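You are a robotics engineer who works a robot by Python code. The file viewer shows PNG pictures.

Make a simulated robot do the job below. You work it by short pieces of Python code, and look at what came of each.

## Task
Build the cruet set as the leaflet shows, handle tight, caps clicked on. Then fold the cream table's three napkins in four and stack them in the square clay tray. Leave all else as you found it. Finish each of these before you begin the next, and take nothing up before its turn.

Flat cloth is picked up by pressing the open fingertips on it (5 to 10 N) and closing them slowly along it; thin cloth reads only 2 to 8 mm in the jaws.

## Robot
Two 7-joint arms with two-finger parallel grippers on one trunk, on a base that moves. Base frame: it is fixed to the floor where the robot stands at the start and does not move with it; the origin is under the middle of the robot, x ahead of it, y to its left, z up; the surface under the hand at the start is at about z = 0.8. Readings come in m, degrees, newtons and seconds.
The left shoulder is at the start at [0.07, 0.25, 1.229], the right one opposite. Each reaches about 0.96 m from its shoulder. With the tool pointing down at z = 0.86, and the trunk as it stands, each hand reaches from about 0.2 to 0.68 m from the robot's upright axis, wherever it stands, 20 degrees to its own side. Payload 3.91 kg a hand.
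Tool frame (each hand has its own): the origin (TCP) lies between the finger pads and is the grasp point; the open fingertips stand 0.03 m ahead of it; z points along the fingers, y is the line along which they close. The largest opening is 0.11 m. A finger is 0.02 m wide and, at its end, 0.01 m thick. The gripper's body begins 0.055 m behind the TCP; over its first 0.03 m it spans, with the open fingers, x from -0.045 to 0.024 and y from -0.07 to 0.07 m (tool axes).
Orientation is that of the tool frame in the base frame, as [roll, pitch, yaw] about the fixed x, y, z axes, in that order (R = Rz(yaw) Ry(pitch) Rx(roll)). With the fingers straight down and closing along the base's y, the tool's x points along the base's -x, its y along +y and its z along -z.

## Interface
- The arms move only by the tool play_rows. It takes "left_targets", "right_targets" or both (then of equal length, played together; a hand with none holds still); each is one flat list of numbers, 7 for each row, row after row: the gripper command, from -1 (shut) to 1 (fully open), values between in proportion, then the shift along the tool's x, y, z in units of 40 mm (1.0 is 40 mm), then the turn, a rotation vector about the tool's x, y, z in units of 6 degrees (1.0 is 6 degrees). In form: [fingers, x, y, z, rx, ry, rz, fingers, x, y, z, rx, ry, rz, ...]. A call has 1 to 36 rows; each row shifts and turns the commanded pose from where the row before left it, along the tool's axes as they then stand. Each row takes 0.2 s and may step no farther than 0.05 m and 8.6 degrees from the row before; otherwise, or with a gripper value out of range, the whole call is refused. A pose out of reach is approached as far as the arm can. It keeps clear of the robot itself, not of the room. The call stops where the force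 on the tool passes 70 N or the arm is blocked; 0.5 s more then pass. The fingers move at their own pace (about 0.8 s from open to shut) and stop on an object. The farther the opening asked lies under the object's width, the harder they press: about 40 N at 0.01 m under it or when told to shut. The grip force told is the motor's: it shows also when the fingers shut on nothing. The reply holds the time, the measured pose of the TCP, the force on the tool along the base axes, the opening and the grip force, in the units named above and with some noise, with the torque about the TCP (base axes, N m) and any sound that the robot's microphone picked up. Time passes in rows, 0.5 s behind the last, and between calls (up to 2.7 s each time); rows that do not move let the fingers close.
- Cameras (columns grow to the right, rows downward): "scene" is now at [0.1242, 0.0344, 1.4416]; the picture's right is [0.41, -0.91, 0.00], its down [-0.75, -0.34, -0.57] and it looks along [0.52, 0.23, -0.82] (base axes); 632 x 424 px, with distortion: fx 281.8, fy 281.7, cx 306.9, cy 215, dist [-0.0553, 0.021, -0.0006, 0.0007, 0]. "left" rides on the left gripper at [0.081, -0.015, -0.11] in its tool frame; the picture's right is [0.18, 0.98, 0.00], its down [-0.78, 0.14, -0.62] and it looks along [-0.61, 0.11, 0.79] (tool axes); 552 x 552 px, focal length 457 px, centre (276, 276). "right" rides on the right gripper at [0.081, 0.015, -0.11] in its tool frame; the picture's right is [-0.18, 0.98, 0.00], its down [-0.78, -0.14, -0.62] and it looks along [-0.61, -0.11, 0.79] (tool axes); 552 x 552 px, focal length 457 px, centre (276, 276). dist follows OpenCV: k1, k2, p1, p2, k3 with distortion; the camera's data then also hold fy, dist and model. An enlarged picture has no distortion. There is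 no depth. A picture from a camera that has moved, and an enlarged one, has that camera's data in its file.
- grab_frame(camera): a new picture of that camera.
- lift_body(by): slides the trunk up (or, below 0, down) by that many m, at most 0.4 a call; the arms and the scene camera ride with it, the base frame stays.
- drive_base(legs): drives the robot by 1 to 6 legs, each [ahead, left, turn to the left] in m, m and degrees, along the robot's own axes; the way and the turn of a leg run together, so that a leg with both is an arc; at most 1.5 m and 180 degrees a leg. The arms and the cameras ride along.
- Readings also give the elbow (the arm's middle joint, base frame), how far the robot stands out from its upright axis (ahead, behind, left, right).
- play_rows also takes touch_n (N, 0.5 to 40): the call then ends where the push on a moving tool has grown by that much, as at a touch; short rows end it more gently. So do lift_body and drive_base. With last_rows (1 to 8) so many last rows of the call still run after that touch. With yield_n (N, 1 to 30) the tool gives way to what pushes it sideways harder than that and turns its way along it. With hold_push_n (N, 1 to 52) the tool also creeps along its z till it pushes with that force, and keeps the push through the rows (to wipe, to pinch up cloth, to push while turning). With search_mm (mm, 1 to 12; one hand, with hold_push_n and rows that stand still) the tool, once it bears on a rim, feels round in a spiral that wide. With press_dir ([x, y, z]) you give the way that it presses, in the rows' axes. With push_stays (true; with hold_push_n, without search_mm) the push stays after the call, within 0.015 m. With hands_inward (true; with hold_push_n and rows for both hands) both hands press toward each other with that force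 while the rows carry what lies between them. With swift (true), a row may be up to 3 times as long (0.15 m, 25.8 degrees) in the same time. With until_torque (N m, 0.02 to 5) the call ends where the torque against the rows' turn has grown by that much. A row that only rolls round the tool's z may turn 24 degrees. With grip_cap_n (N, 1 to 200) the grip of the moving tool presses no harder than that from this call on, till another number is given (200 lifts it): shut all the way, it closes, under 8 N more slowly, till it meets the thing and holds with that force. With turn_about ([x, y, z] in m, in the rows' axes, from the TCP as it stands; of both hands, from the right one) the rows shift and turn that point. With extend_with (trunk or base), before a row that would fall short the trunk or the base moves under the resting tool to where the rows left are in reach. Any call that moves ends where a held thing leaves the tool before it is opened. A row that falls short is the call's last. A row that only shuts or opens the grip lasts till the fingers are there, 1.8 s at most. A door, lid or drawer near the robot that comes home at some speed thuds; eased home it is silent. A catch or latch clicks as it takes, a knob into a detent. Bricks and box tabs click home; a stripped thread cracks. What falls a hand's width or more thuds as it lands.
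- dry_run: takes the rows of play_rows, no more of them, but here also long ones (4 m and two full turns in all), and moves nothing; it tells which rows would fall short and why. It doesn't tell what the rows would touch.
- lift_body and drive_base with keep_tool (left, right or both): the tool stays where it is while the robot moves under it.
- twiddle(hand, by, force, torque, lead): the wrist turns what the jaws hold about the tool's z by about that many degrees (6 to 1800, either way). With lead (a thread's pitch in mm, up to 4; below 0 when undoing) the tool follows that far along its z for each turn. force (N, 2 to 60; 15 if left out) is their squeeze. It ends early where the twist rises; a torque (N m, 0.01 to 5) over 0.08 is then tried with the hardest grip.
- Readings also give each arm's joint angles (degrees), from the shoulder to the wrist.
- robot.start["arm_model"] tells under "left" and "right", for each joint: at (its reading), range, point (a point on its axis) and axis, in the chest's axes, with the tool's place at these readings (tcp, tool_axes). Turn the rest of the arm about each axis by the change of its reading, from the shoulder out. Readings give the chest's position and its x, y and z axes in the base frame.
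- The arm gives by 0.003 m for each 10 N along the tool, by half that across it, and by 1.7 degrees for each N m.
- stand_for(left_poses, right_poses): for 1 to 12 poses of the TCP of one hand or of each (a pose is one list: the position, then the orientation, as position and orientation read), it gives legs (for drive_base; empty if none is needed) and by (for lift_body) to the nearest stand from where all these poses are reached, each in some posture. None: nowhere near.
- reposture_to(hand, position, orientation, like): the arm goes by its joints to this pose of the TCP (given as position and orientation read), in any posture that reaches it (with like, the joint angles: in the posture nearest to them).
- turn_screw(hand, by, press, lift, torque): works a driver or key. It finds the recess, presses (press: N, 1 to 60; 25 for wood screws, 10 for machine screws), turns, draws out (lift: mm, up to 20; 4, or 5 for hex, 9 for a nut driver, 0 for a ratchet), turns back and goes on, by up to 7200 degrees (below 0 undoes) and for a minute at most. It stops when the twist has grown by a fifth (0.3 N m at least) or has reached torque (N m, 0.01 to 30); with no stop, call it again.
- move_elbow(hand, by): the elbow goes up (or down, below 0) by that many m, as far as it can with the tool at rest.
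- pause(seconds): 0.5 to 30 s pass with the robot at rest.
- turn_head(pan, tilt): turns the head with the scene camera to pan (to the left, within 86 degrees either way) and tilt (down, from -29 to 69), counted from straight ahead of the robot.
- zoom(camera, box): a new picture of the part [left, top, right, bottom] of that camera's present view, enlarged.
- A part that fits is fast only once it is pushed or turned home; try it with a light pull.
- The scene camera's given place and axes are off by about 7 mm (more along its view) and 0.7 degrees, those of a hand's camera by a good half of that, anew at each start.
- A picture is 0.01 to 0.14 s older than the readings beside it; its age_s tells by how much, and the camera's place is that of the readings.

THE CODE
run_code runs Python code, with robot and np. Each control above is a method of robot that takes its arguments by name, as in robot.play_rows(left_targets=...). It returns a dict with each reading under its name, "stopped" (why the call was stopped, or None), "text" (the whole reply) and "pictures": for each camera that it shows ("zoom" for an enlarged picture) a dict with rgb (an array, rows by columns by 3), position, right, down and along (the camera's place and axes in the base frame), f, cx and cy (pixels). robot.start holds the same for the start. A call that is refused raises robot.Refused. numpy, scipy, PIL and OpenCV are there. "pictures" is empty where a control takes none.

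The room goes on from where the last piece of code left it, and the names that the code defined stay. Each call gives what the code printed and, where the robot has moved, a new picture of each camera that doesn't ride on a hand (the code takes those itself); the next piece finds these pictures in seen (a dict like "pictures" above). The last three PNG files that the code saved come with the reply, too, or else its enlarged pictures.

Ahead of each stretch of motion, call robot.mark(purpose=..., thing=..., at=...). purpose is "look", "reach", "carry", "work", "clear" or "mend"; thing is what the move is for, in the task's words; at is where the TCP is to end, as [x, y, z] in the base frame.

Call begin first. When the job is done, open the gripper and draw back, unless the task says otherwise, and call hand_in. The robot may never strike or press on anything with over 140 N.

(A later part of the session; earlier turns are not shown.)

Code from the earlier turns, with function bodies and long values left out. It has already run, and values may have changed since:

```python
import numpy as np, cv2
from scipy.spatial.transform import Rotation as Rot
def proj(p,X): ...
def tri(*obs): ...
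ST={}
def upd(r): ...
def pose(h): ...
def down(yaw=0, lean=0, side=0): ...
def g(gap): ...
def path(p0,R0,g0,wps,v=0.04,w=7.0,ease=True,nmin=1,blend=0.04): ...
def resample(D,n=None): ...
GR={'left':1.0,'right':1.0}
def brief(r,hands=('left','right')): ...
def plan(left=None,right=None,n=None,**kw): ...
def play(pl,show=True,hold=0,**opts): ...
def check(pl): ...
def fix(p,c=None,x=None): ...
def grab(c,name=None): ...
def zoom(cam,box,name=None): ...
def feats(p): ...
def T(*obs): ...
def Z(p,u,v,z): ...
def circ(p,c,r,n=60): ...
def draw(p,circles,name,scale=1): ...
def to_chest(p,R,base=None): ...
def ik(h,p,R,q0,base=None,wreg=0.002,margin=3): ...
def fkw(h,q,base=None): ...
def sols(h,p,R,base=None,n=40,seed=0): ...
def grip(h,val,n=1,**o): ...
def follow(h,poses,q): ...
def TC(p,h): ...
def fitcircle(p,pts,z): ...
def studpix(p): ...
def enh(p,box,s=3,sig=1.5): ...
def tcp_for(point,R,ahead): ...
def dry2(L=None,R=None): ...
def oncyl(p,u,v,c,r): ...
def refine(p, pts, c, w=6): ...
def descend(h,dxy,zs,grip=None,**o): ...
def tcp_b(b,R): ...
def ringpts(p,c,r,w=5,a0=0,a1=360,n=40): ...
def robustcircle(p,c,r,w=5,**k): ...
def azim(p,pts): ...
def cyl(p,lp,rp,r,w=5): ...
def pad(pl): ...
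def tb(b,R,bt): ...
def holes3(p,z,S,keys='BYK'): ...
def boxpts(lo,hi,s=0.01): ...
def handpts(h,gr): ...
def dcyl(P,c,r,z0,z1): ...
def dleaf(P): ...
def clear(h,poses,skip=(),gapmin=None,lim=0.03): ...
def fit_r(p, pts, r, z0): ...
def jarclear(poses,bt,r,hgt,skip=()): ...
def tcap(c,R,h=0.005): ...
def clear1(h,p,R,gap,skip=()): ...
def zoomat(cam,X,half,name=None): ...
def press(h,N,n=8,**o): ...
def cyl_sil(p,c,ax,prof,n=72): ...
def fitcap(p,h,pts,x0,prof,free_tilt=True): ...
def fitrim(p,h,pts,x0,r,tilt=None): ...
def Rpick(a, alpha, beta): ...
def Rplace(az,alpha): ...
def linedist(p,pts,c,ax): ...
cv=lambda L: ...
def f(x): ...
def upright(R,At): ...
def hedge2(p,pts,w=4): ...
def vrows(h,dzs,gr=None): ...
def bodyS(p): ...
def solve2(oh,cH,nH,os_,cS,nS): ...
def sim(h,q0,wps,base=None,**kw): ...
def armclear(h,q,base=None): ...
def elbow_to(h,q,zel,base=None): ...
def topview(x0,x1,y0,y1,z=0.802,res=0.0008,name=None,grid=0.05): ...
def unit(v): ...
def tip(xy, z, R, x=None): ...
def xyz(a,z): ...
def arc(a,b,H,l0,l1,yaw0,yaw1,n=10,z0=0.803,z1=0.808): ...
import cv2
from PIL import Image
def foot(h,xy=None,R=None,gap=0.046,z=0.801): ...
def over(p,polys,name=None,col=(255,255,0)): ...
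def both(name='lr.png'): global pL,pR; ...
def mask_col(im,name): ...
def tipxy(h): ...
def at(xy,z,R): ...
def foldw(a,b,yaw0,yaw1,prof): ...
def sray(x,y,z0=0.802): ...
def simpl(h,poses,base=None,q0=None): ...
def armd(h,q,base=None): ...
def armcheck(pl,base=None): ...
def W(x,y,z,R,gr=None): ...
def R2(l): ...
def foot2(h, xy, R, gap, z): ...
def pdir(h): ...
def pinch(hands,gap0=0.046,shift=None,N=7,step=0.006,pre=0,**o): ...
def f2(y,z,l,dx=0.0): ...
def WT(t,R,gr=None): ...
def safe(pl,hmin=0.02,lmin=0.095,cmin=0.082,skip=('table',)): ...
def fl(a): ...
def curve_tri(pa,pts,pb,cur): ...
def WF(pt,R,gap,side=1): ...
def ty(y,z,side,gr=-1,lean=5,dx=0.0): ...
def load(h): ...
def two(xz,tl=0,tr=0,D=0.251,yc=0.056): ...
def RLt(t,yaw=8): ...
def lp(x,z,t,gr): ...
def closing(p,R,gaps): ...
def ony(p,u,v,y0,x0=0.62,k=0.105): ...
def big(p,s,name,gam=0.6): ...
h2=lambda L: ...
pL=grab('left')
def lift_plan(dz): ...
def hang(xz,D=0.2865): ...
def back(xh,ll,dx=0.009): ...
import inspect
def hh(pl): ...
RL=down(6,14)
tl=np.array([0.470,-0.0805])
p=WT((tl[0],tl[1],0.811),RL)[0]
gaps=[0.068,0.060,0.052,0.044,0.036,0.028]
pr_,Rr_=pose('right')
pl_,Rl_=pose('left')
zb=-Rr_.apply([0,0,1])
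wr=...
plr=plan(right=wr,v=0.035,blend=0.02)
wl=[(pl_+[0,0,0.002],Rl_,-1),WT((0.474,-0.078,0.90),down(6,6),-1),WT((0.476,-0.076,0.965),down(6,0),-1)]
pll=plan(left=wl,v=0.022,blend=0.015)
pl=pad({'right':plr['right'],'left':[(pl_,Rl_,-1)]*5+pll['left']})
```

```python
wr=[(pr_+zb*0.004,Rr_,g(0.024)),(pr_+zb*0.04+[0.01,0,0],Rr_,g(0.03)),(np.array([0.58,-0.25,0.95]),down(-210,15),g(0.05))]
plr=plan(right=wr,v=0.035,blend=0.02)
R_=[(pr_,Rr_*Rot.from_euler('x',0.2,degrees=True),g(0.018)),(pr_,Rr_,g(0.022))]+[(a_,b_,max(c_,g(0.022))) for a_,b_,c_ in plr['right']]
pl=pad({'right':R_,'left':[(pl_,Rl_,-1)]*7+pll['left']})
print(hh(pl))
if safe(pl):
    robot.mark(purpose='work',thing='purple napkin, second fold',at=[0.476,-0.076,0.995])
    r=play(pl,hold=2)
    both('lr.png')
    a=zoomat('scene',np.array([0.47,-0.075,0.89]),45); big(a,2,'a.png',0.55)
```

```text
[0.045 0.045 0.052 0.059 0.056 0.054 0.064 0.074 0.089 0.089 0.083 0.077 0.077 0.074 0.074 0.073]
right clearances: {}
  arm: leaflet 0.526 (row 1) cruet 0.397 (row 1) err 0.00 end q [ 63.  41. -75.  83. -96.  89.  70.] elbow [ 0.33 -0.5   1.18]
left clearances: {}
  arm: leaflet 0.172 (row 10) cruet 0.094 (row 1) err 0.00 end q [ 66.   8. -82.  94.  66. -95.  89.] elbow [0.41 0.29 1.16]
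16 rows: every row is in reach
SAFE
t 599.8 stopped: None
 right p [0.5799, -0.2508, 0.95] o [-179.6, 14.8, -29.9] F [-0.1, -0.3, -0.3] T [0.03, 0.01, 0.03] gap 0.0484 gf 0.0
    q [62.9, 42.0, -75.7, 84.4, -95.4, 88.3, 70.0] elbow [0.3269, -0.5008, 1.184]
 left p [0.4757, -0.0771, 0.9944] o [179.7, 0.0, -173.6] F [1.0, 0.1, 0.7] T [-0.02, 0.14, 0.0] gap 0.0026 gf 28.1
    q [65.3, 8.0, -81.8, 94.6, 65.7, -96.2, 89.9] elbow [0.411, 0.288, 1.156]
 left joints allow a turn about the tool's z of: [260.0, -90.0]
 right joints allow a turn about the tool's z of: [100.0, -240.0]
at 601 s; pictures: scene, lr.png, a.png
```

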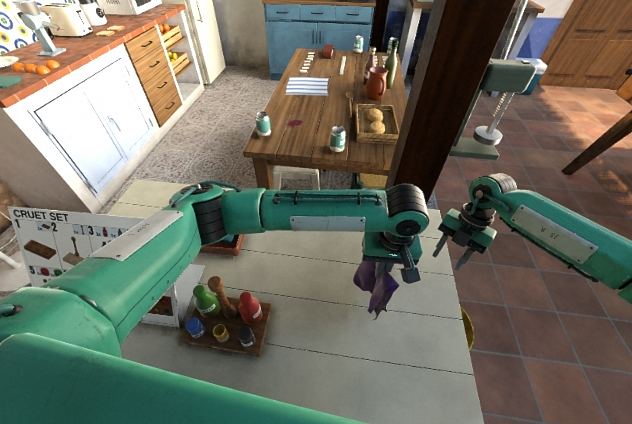

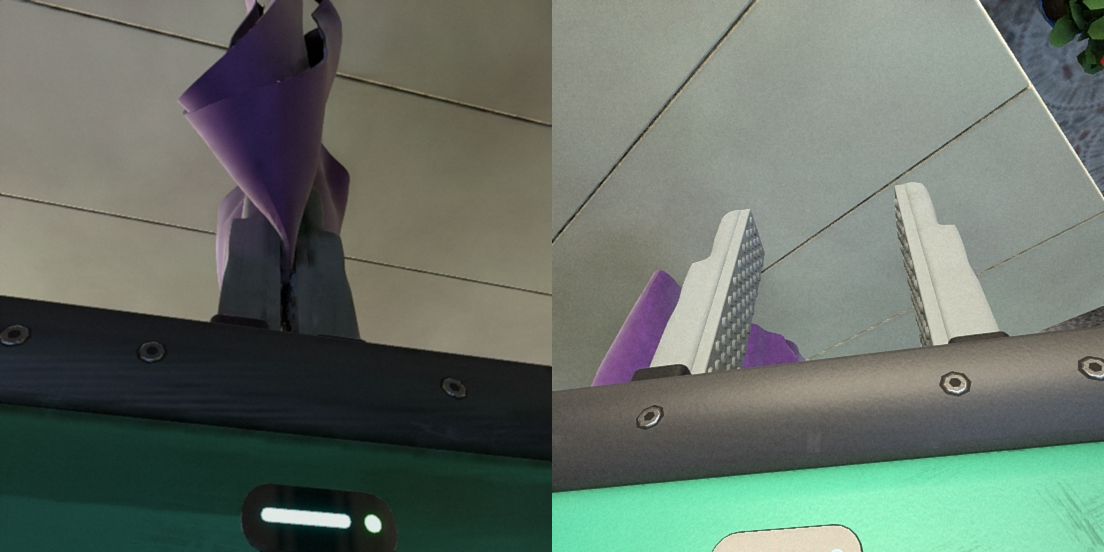

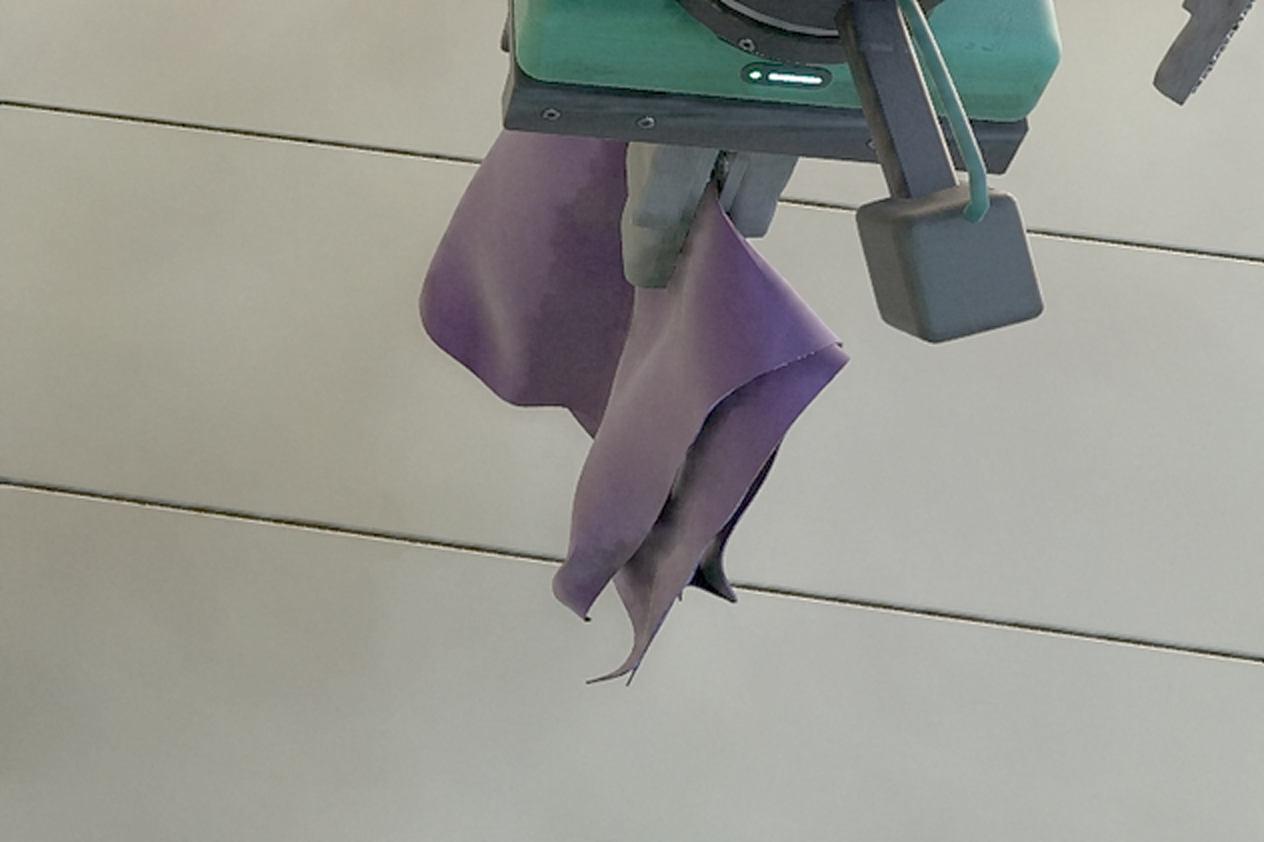

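```python
a=zoomat('scene',np.array([0.435,-0.078,0.86]),18); big(a,1.5,'a.png',0.45)
b=zoom('left',[170,0,400,230]); big(b,1.5,'b.png',0.5)
c=zoom('right',[150,260,300,410]); big(c,1.5,'c.png',0.6)
```

```text
at 601 s; pictures: a.png, b.png, c.png
```

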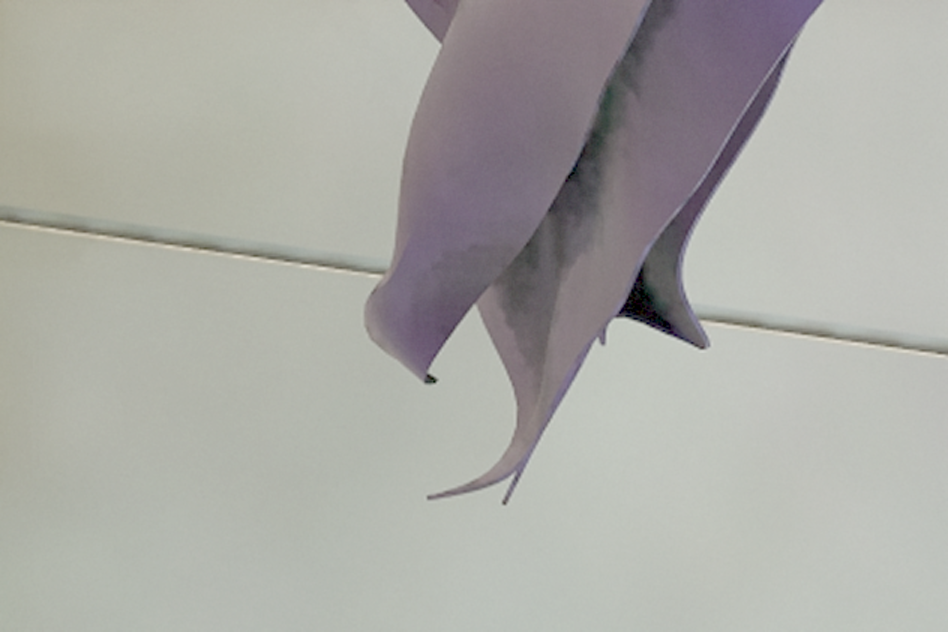

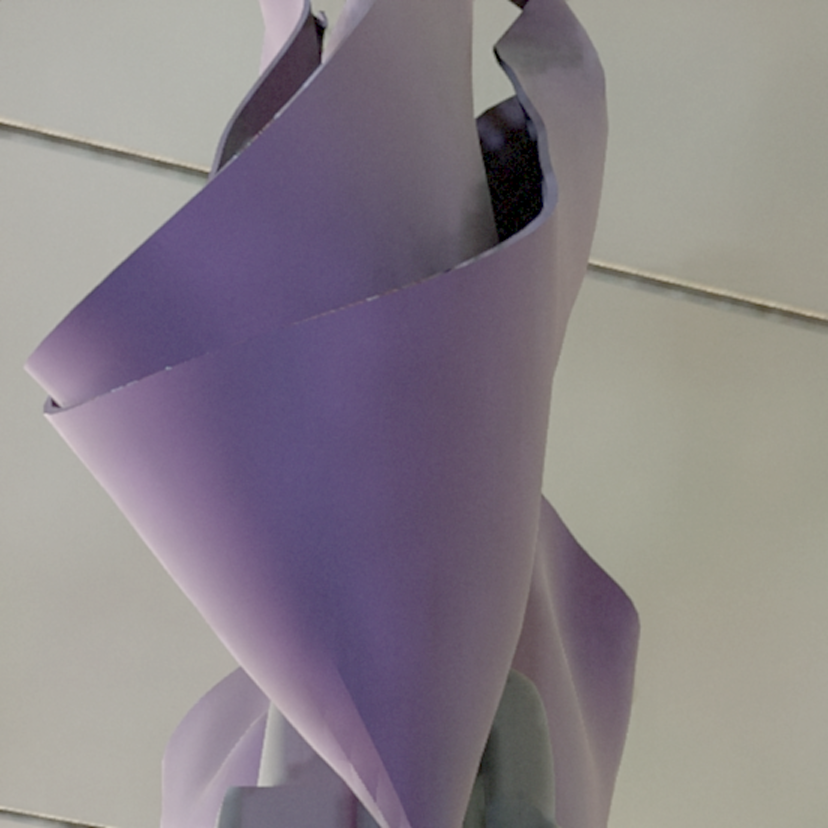

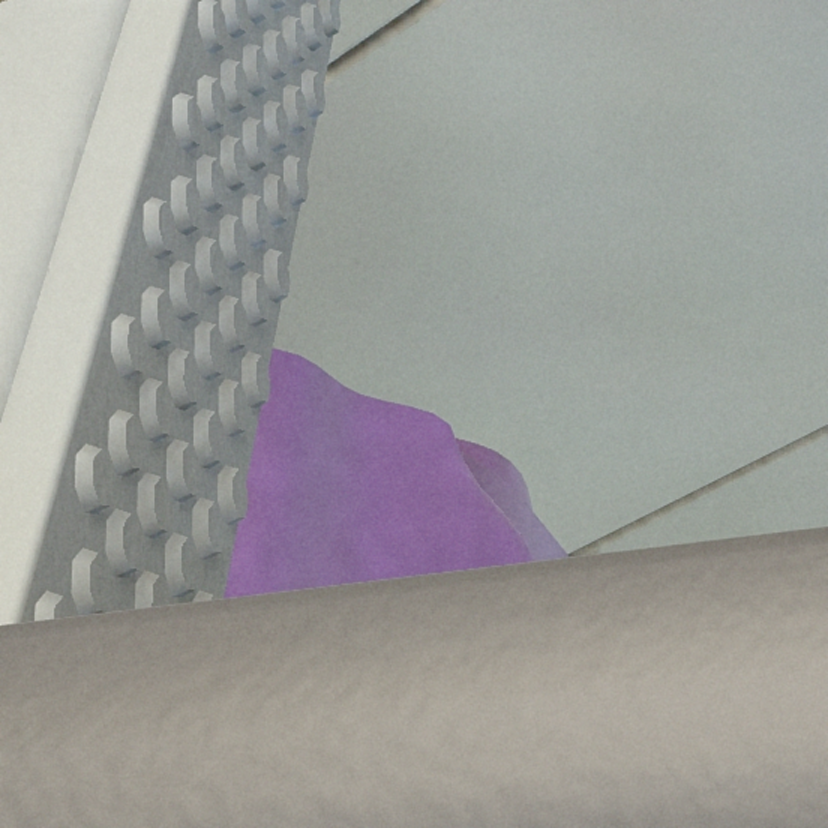

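```python
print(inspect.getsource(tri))
def ray(p,u,v,zs): return np.array([Z(p,u,v,z) for z in zs])
zs=np.arange(0.81,0.92,0.01)
imc=np.ascontiguousarray(cv2.resize((255*(c['rgb']/255.)**0.6).astype(np.uint8),None,fx=1.5,fy=1.5))
pLz=zoom('left',[200,0,360,160]); iml=np.ascontiguousarray(cv2.resize((255*(pLz['rgb']/255.)**0.5).astype(np.uint8),None,fx=1.5,fy=1.5))
cols=[(255,255,0),(0,255,255),(255,0,0),(0,255,0),(255,255,255)]
for (u,v),col in zip([(708,345),(603,340),(505,503),(430,380),(620,315)],cols):
    X=ray(a,u/1.5,v/1.5,zs); print((u,v),np.round(X[[0,3,6]],3).tolist())
    for im_,pp in((imc,c),(iml,pLz)):
        uv=proj(fix(pp),X)*1.5
        for q,z in zip(uv,zs):
            cv2.circle(im_,(int(q[0]),int(q[1])),3,col,-1); cv2.putText(im_,'%d'%round(z*100),(int(q[0])+4,int(q[1])),0,0.4,col,1)
Image.fromarray(np.hstack([imc,iml])).save('e.png')
```

```text
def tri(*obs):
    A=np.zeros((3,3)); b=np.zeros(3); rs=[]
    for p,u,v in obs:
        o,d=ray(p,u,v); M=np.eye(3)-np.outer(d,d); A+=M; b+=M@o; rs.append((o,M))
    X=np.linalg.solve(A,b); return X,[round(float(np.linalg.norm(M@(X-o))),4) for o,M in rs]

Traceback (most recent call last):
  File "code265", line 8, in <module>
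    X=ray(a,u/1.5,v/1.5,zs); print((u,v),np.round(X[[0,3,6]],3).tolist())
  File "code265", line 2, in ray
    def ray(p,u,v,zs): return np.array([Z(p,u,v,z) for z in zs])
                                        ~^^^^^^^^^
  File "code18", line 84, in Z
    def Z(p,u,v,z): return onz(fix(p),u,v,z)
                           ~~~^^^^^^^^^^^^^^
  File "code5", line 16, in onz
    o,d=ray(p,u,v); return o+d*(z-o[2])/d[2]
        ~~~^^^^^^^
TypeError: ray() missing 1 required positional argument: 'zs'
at 601 s; pictures: 1086_zoom.png
```

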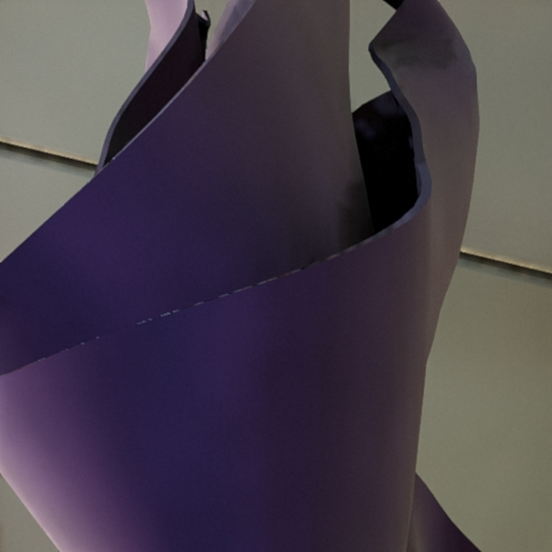

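```python
import linecache
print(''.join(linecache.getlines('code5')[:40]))
```

```text
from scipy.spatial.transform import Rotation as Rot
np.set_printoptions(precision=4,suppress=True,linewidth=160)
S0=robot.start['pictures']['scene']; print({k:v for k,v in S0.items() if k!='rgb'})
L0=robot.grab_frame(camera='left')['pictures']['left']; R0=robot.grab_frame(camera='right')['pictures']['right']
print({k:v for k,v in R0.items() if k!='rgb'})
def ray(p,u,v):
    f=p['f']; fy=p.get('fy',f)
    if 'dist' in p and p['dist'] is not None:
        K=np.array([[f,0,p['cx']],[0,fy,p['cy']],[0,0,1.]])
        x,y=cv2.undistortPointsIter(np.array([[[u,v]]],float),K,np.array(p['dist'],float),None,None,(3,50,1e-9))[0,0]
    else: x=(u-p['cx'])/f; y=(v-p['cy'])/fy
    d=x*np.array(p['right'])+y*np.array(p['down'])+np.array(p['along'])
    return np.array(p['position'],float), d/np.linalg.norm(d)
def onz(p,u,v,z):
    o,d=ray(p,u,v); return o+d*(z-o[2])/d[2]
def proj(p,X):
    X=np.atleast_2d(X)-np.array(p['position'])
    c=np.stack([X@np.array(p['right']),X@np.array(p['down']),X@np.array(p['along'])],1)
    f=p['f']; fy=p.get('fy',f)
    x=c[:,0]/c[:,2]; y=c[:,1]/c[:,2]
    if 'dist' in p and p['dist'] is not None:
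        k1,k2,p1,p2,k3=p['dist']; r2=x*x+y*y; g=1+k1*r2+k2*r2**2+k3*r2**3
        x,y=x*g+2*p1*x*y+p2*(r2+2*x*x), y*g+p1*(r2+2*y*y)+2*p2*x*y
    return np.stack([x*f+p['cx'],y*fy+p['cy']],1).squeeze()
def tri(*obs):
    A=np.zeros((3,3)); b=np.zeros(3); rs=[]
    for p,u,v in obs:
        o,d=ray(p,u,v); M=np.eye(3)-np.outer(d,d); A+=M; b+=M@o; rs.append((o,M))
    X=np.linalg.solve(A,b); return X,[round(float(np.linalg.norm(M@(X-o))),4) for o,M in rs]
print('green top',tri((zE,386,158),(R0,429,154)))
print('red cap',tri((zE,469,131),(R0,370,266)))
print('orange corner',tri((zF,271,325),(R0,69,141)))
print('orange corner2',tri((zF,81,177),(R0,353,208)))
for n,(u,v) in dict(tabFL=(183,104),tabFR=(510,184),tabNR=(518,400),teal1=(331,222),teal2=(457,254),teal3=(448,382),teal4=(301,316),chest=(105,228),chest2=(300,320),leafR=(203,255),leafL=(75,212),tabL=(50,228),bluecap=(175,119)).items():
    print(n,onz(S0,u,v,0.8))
at 601 s; pictures: none, as the robot has not moved
```

```python
exec(''.join(linecache.getlines('code5')[5:13]))
def zray(p,u,v,zs): return np.array([Z(p,u,v,z) for z in zs])
for (u,v),col in zip([(708,345),(603,340),(505,503),(430,380),(620,315)],cols):
    X=zray(a,u/1.5,v/1.5,zs); print((u,v),np.round(X[[0,3,6]],3).tolist())
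    for im_,pp in((imc,c),(iml,pLz)):
        uv=proj(fix(pp),X)*1.5
        for q,z in zip(uv,zs):
            cv2.circle(im_,(int(q[0]),int(q[1])),3,col,-1); cv2.putText(im_,'%d'%round(z*100),(int(q[0])+4,int(q[1])),0,0.4,col,1)
Image.fromarray(np.hstack([imc,iml])).save('e.png')
```

```text
{'position': array([0.5051, 0.1082, 1.148 ]), 'right': array([0.175 , 0.9845, 0.0042]), 'down': array([ 0.7793, -0.1411,  0.6105]), 'along': array([ 0.6017, -0.1036, -0.792 ]), 'f': 456.6, 'cx': 276.0, 'cy': 276.0, 'age_s': 0.033, 'cam': 'right', 'ft': (array([[  4.9745, 148.632 ],
       [  4.9745, 148.632 ],
       [  5.8344, 341.6038],
       ...,
       [546.8785, 247.751 ],
       [547.3625, 327.7237],
       [547.3641, 244.6973]], shape=(811, 2)), array([[ 3.,  3.,  0., ...,  4.,  0.,  3.],
       [18.,  5.,  0., ...,  3.,  0.,  4.],
       [ 3.,  6.,  3., ...,  0.,  1.,  3.],
       ...,
       [ 6.,  2.,  0., ...,  0.,  0.,  5.],
       [ 1.,  1.,  2., ...,  4.,  5., 12.],
       [43., 13.,  0., ...,  0.,  0.,  0.]], shape=(811, 128), dtype=float32))}
Traceback (most recent call last):
  File "code267", line 4, in <module>
    X=zray(a,u/1.5,v/1.5,zs); print((u,v),np.round(X[[0,3,6]],3).tolist())
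  File "code267", line 2, in zray
    def zray(p,u,v,zs): return np.array([Z(p,u,v,z) for z in zs])
                                         ~^^^^^^^^^
  File "code18", line 84, in Z
    def Z(p,u,v,z): return onz(fix(p),u,v,z)
                           ~~~^^^^^^^^^^^^^^
  File "code5", line 16, in onz
    o,d=ray(p,u,v); return o+d*(z-o[2])/d[2]
    ^^^
TypeError: cannot unpack non-iterable NoneType object
at 601 s; pictures: none, as the robot has not moved
```

```python
src=''.join(linecache.getlines('code5')); exec(src[src.index('def ray'):src.index('def onz')])
for (u,v),col in zip([(708,345),(603,340),(505,503),(430,380),(620,315)],cols):
    X=zray(a,u/1.5,v/1.5,zs); print((u,v),np.round(X[[0,3,6]],3).tolist())
    for im_,pp in((imc,c),(iml,pLz)):
        uv=proj(fix(pp),X)*1.5
        for q,z in zip(uv,zs):
            cv2.circle(im_,(int(q[0]),int(q[1])),3,col,-1); cv2.putText(im_,'%d'%round(z*100),(int(q[0])+4,int(q[1])),0,0.4,col,1)
Image.fromarray(np.hstack([imc,iml])).save('e.png')
```

```text
(708, 345) [[0.461, -0.121, 0.81], [0.447, -0.116, 0.84], [0.433, -0.11, 0.87]]
(603, 340) [[0.458, -0.105, 0.81], [0.444, -0.1, 0.84], [0.43, -0.095, 0.87]]
(505, 503) [[0.429, -0.092, 0.81], [0.416, -0.087, 0.84], [0.404, -0.083, 0.87]]
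(430, 380) [[0.446, -0.079, 0.81], [0.433, -0.075, 0.84], [0.419, -0.072, 0.87]]
(620, 315) [[0.463, -0.108, 0.81], [0.449, -0.103, 0.84], [0.435, -0.098, 0.87]]
at 601 s; pictures: e.png
```

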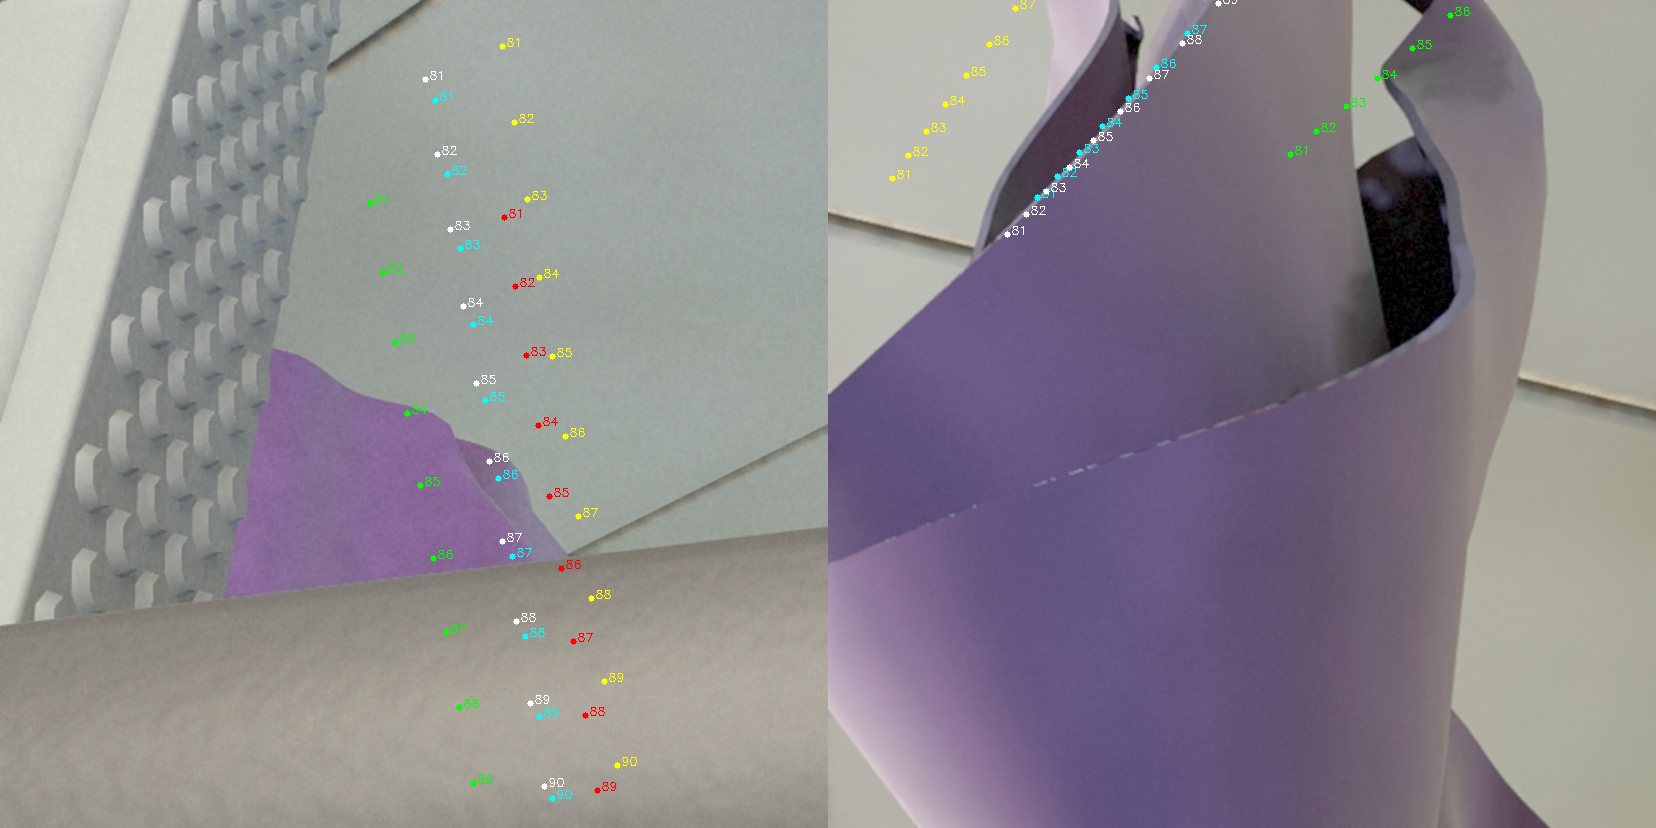

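```python
p,R=pose('left'); o,d=ray(fix(pL),288,258); ot=R.inv().apply(o-p); dt=R.inv().apply(d); print('crest in tool',ot+dt*(0.01-ot[0])/dt[0])
wl=[WT((0.53,0.14,0.998),down(6,0),-1),WT((0.62,0.40,1.0),down(6,3),-1)]
pl=plan(left=wl,v=0.03,blend=0.04)
print(safe(pl))
```

```text
crest in tool [ 0.01   -0.0011 -0.0136]
left clearances: {}
  arm: leaflet 0.141 (row 4) cruet 0.161 (row 0) err 0.00 end q [ 68.  55. -72.  87.  76. -86.  36.] elbow [0.28 0.57 1.23]
20 rows: every row is in reach
SAFE
True
at 601 s; pictures: scene
```

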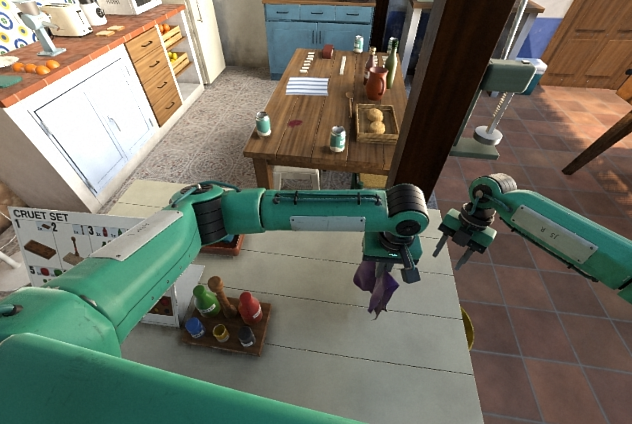

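```python
robot.mark(purpose='carry',thing='purple napkin to the clay tray',at=[float(x) for x in ty(0.44,0.852,50,lean=3)[0]])
r=play(pl,hold=1)
both('lr.png')
a=zoomat('scene',np.array([0.63,0.45,0.87]),50); big(a,2,'a.png',0.7)
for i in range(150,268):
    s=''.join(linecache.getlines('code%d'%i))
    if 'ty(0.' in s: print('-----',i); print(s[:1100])
```

```text
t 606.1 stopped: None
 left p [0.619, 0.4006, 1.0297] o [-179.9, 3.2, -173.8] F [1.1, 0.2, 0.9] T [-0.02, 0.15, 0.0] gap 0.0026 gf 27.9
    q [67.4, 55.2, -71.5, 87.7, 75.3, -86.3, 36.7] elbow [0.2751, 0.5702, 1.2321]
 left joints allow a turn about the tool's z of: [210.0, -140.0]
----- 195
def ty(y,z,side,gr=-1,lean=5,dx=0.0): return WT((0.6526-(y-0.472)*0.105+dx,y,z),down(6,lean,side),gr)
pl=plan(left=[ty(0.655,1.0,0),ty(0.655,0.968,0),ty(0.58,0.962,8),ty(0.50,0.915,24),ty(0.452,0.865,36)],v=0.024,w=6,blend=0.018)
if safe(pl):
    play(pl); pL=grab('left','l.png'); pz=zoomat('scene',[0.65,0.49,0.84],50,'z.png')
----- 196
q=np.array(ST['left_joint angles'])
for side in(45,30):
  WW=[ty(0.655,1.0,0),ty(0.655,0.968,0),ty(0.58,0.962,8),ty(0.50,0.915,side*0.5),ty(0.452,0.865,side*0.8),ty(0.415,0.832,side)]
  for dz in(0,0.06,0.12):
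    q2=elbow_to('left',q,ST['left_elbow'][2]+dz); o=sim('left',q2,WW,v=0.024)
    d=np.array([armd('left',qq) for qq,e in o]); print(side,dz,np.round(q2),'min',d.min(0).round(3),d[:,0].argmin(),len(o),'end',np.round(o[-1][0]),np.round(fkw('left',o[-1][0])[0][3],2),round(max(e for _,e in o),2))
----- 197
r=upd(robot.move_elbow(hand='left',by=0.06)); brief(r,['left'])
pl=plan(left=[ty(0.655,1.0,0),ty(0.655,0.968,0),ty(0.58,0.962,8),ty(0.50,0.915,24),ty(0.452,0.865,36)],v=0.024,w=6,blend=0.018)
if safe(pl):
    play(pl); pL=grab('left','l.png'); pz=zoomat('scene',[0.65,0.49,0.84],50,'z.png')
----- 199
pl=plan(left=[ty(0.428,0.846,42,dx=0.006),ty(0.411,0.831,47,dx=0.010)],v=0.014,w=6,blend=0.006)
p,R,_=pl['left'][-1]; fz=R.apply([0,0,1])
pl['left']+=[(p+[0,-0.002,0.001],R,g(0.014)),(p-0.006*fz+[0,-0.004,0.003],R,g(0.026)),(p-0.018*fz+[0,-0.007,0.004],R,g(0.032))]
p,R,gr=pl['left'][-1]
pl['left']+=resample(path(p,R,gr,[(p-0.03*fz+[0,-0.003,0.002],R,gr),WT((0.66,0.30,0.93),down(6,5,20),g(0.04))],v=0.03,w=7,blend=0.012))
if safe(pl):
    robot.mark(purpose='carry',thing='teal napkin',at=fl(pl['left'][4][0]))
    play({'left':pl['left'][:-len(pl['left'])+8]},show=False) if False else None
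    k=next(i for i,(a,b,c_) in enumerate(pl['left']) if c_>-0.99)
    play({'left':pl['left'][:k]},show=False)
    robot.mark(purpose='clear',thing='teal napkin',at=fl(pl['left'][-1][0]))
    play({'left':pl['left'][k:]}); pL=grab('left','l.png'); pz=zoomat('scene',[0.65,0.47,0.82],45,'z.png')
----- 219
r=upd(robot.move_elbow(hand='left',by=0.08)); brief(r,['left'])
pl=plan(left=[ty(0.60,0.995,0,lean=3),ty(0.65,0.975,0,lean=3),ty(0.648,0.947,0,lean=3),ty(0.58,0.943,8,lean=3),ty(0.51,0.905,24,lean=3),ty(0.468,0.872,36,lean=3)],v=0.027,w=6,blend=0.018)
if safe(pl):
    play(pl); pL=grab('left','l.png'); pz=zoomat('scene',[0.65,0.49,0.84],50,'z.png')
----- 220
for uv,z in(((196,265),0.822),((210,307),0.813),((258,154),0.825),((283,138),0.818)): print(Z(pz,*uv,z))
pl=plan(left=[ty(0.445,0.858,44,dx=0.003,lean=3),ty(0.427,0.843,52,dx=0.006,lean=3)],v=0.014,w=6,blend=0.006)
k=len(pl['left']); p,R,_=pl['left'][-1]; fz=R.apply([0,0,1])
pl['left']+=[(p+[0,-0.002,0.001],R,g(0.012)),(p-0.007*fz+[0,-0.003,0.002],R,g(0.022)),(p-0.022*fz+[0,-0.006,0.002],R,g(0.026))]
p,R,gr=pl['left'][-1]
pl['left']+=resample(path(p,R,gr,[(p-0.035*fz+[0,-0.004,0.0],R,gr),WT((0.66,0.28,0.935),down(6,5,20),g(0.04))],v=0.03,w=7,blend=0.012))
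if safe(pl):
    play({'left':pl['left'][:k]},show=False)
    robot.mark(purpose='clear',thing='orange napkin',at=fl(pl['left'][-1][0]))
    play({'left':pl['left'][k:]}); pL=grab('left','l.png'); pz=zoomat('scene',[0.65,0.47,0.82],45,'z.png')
at 606 s; pictures: scene, lr.png, a.png
```

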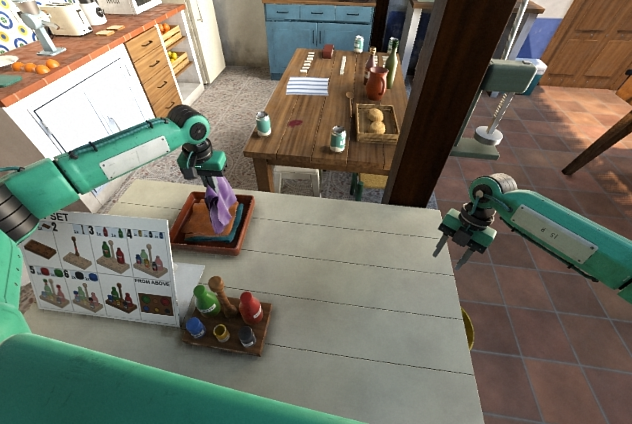

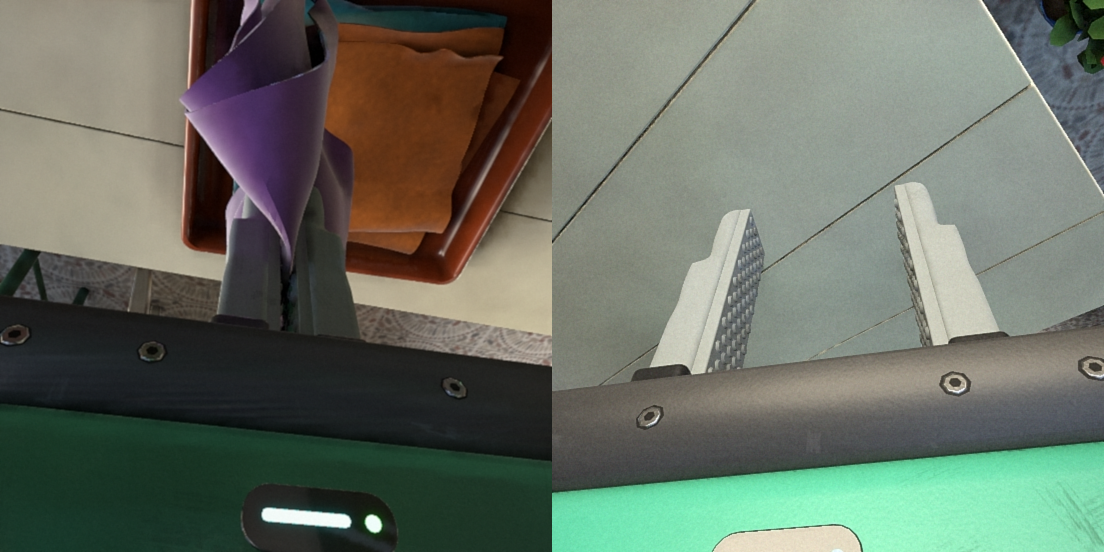

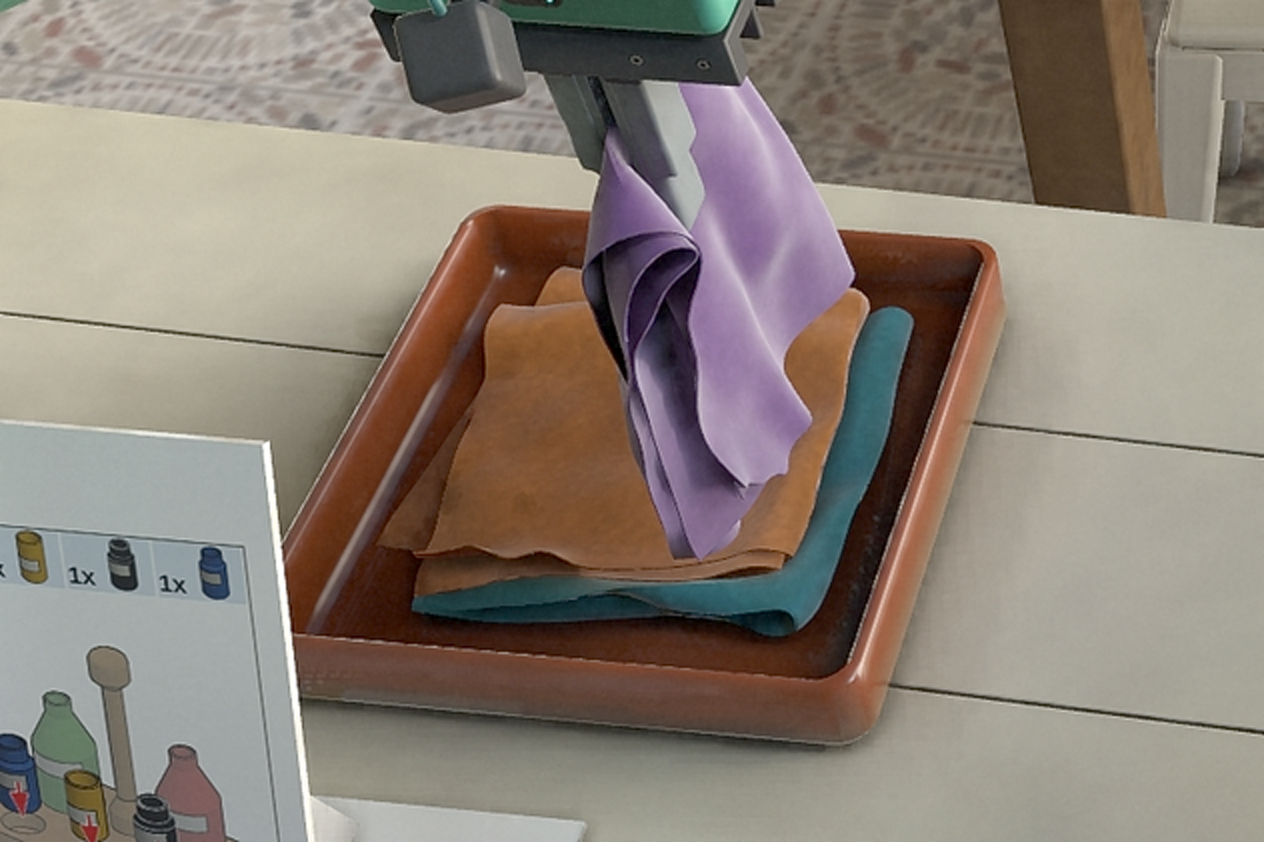

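```python
def ony(p,u,v,y):
    o,d=ray(fix(p),u,v); return o+d*(y-o[1])/d[1]
for nm,(u,v) in dict(tipc=(690,228),nearinner=(700,557),nearinner2=(675,557),outer=(745,487),outer2=(810,420),mid=(785,360),far=(853,280),cone=(697,250)).items():
    print(nm,[np.round(ony(a,u/2,v/2,y),3).tolist() for y in(0.38,0.39,0.40)])
print(tipxy('left'))
for nm,(u,v) in dict(oNL=(415,553),oFL=(497,306),oFR=(865,295),oNR=(795,555),tNR=(800,630),tFR=(910,312),tNL=(413,605)).items():
    print(nm,[np.round(Z(a,u/2,v/2,z),3).tolist() for z in(0.815,0.825,0.835)])
print(T((a,415/2,553/2),(pL,502,57)),T((a,497/2,306/2),(pL,443,232)))
```

```text
tipc [[0.603, 0.38, 1.012], [0.617, 0.39, 0.997], [0.63, 0.4, 0.983]]
nearinner [[0.549, 0.38, 0.905], [0.561, 0.39, 0.887], [0.573, 0.4, 0.869]]
nearinner2 [[0.537, 0.38, 0.919], [0.549, 0.39, 0.902], [0.56, 0.4, 0.885]]
outer [[0.585, 0.38, 0.9], [0.598, 0.39, 0.883], [0.611, 0.4, 0.865]]
outer2 [[0.635, 0.38, 0.881], [0.649, 0.39, 0.863], [0.663, 0.4, 0.845]]
mid [[0.631, 0.38, 0.919], [0.645, 0.39, 0.901], [0.66, 0.4, 0.884]]
far [[0.689, 0.38, 0.903], [0.705, 0.39, 0.885], [0.721, 0.4, 0.868]]
cone [[0.603, 0.38, 1.002], [0.616, 0.39, 0.987], [0.63, 0.4, 0.972]]
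[0.6207 0.4007 0.9997]
oNL [[0.588, 0.543, 0.815], [0.581, 0.536, 0.825], [0.575, 0.528, 0.835]]
oFL [[0.721, 0.576, 0.815], [0.712, 0.569, 0.825], [0.704, 0.561, 0.835]]
oFR [[0.76, 0.421, 0.815], [0.752, 0.416, 0.825], [0.743, 0.41, 0.835]]
oNR [[0.619, 0.394, 0.815], [0.612, 0.389, 0.825], [0.605, 0.384, 0.835]]
tNR [[0.585, 0.378, 0.815], [0.578, 0.373, 0.825], [0.572, 0.368, 0.835]]
tFR [[0.755, 0.398, 0.815], [0.746, 0.393, 0.825], [0.737, 0.388, 0.835]]
tNL [[0.564, 0.531, 0.815], [0.558, 0.524, 0.825], [0.552, 0.517, 0.835]]
(array([0.5806, 0.5336, 0.8263]), [0.0009, 0.0009]) (array([0.7122, 0.5672, 0.8255]), [0.001, 0.001])
at 606 s; pictures: none, as the robot has not moved
```

```python
WW=[ty(0.60,0.99,0,lean=3),ty(0.65,0.965,0,lean=3),ty(0.648,0.935,0,lean=3),ty(0.58,0.931,8,lean=3),ty(0.52,0.901,24,lean=3),ty(0.48,0.877,36,lean=3)]
WE=[ty(0.458,0.864,44,dx=0.002,lean=3),ty(0.440,0.852,52,dx=0.004,lean=3)]
q=np.array(ST['left_joint angles'])
for dz in(0,0.04,0.08):
    q2=elbow_to('left',q,ST['left_elbow'][2]+dz); o=sim('left',q2,WW+WE,v=0.024)
    d=np.array([armd('left',qq) for qq,e in o]); print(dz,np.round(q2),'min',d.min(0).round(3),d[:,0].argmin(),len(o),'end',np.round(o[-1][0]),np.round(fkw('left',o[-1][0])[0][3],2),round(max(e for _,e in o),2))
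```

```text
0 [ 67.  55. -71.  88.  75. -86.  37.] min [0.066 0.159] 23 27 end [ 63.  28. -94.  55.  37. -96.  43.] [0.37 0.42 1.16] 0.0
0.04 [ 78.  56. -87.  88.  81. -80.  38.] min [0.087 0.176] 23 27 end [  69.   27. -108.   55.   48.  -92.   48.] [0.39 0.41 1.19] 0.0
0.08 [  89.   56. -103.   88.   88.  -73.   39.] min [0.11  0.192] 23 27 end [  75.   24. -122.   55.   60.  -87.   51.] [0.41 0.4  1.22] 0.0
at 606 s; pictures: none, as the robot has not moved
```

```python
r=upd(robot.move_elbow(hand='left',by=0.08)); brief(r,['left'])
pl=plan(left=WW,v=0.027,w=6,blend=0.018)
if safe(pl):
    play(pl); pL=grab('left','l.png'); pz=zoomat('scene',[0.65,0.49,0.84],50); big(pz,2,'z.png',0.75)
```

```text
t 607.6 stopped: None
 left p [0.6193, 0.3999, 1.0293] o [180.0, 3.3, -173.8] F [1.1, 0.2, 0.8] T [-0.02, 0.16, 0.01] gap 0.0026 gf 28.5
    q [89.7, 55.7, -104.1, 87.7, 88.2, -72.9, 38.8] elbow [0.289, 0.5709, 1.3139]
left clearances: {}
  arm: leaflet 0.113 (row 19) cruet 0.241 (row 19) err 0.00 end q [  81.   37. -118.   66.   65.  -78.   46.] elbow [0.37 0.48 1.26]
20 rows: every row is in reach
SAFE
t 612.2 stopped: None
 left p [0.6523, 0.4629, 0.9016] o [144.3, 2.2, -175.9] F [0.8, 0.3, 0.8] T [-0.13, 0.07, 0.06] gap 0.0026 gf 27.8
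    q [81.3, 37.9, -118.1, 67.3, 65.7, -78.1, 46.4] elbow [0.3678, 0.484, 1.2609]
 left joints allow a turn about the tool's z of: [220.0, -130.0]
at 612 s; pictures: scene, l.png, z.png
```

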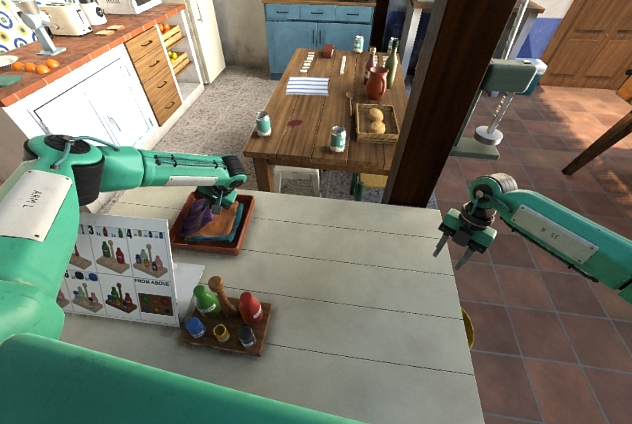

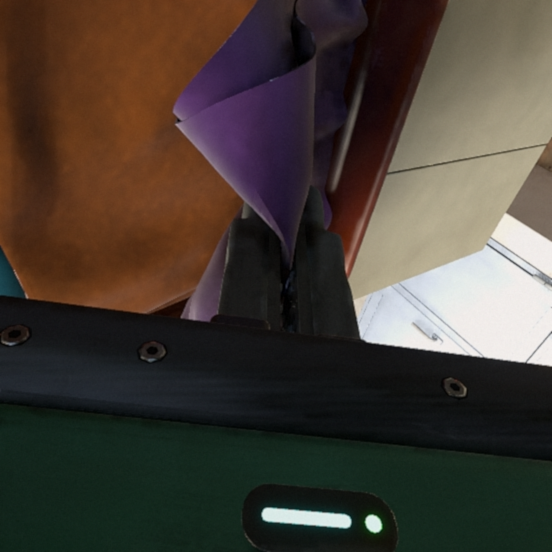

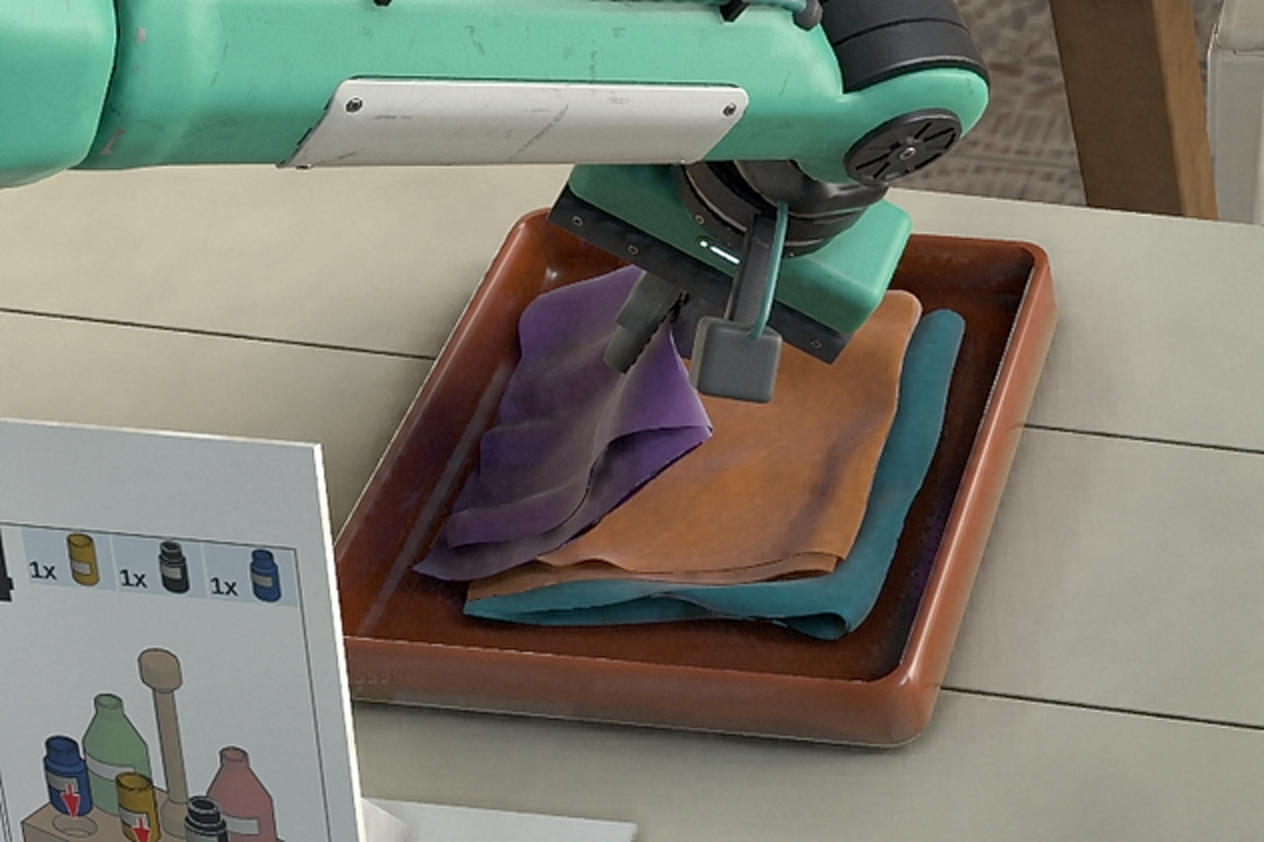

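```python
X,res=T((pz,710/2,432/2),(pL,175,118)); print('cone',X,res)
p,R=pose('left'); Xt=R.inv().apply(X-p); print('tool',Xt)
for w in WE+[ty(0.44,0.86,60,dx=0.002,lean=3)]:
    print(np.round(w[1].apply(Xt)+w[0],3), 'crest',np.round(w[1].apply([0,0,-0.014])+w[0],3),'lowest hand',min((w[1].apply(v)+w[0])[:,2].min() for v in handpts('left',-1).values()).round(3))
for nm,(u,v) in dict(NL=(414,570),NL2=(450,545),mid=(482,435),FL=(520,320)).items():
    print(nm,[np.round(Z(pz,u/2,v/2,z),3).tolist() for z in(0.82,0.83)])
```

```text
cone [0.619  0.4333 0.8804] [0.0013, 0.0013]
tool [ 0.0361 -0.0336  0.0003]
[0.623 0.411 0.861] crest [0.657 0.427 0.896] lowest hand 0.856
[0.627 0.394 0.843] crest [0.661 0.405 0.879] lowest hand 0.843
[0.625 0.395 0.845] crest [0.66  0.402 0.882] lowest hand 0.841
NL [[0.574, 0.556, 0.82], [0.567, 0.548, 0.83]]
NL2 [[0.588, 0.548, 0.82], [0.582, 0.541, 0.83]]
mid [[0.644, 0.565, 0.82], [0.636, 0.557, 0.83]]
FL [[0.708, 0.581, 0.82], [0.699, 0.574, 0.83]]
at 612 s; pictures: none, as the robot has not moved
```

```python
pl=plan(left=[ty(0.458,0.866,45,dx=0.0,lean=2),ty(0.440,0.851,54,dx=0.001,lean=0)],v=0.014,w=6,blend=0.006)
k=len(pl['left']); p,R,_=pl['left'][-1]; fz=R.apply([0,0,1])
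pl['left']+=[(p+[0,-0.002,0.001],R,g(0.012)),(p-0.007*fz+[0,-0.003,0.002],R,g(0.022)),(p-0.022*fz+[0,-0.006,0.001],R,g(0.026))]
p,R,gr=pl['left'][-1]
pl['left']+=resample(path(p,R,gr,[(p-0.045*fz+[0,-0.006,-0.002],R,gr),WT((0.66,0.28,0.94),down(6,5,20),g(0.05))],v=0.03,w=7,blend=0.012))
print([round(float(min((w[1].apply(v)+w[0])[:,2].min() for v in handpts('left',w[2]).values())),3) for w in pl['left']])
if safe(pl):
    play({'left':pl['left'][:k]},show=False)
    robot.mark(purpose='clear',thing='purple napkin',at=fl(pl['left'][-1][0]))
    play({'left':pl['left'][k:]}); pL=grab('left','l.png'); pz=zoomat('scene',[0.65,0.47,0.82],45); big(pz,2,'z.png',0.75)
```

```text
[0.868, 0.863, 0.858, 0.852, 0.845, 0.842, 0.838, 0.839, 0.846, 0.853, 0.867, 0.877, 0.886, 0.896, 0.907, 0.92, 0.927]
left clearances: {}
  arm: leaflet 0.113 (row 1) cruet 0.189 (row 5) err 0.00 end q [  84.   31. -107.   78.   73.  -82.   56.] elbow [0.4  0.44 1.28]
17 rows: every row is in reach
SAFE
t 617.4 stopped: None
 left p [0.6581, 0.2693, 0.9672] o [160.0, 4.8, -175.7] F [1.2, 0.6, 1.1] T [-0.12, 0.13, 0.06] gap 0.0502 gf 0.0
    q [84.4, 31.7, -107.5, 78.5, 73.1, -82.4, 56.9] elbow [0.396, 0.4459, 1.2811]
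 left joints allow a turn about the tool's z of: [230.0, -120.0]
at 617 s; pictures: scene, l.png, z.png
```

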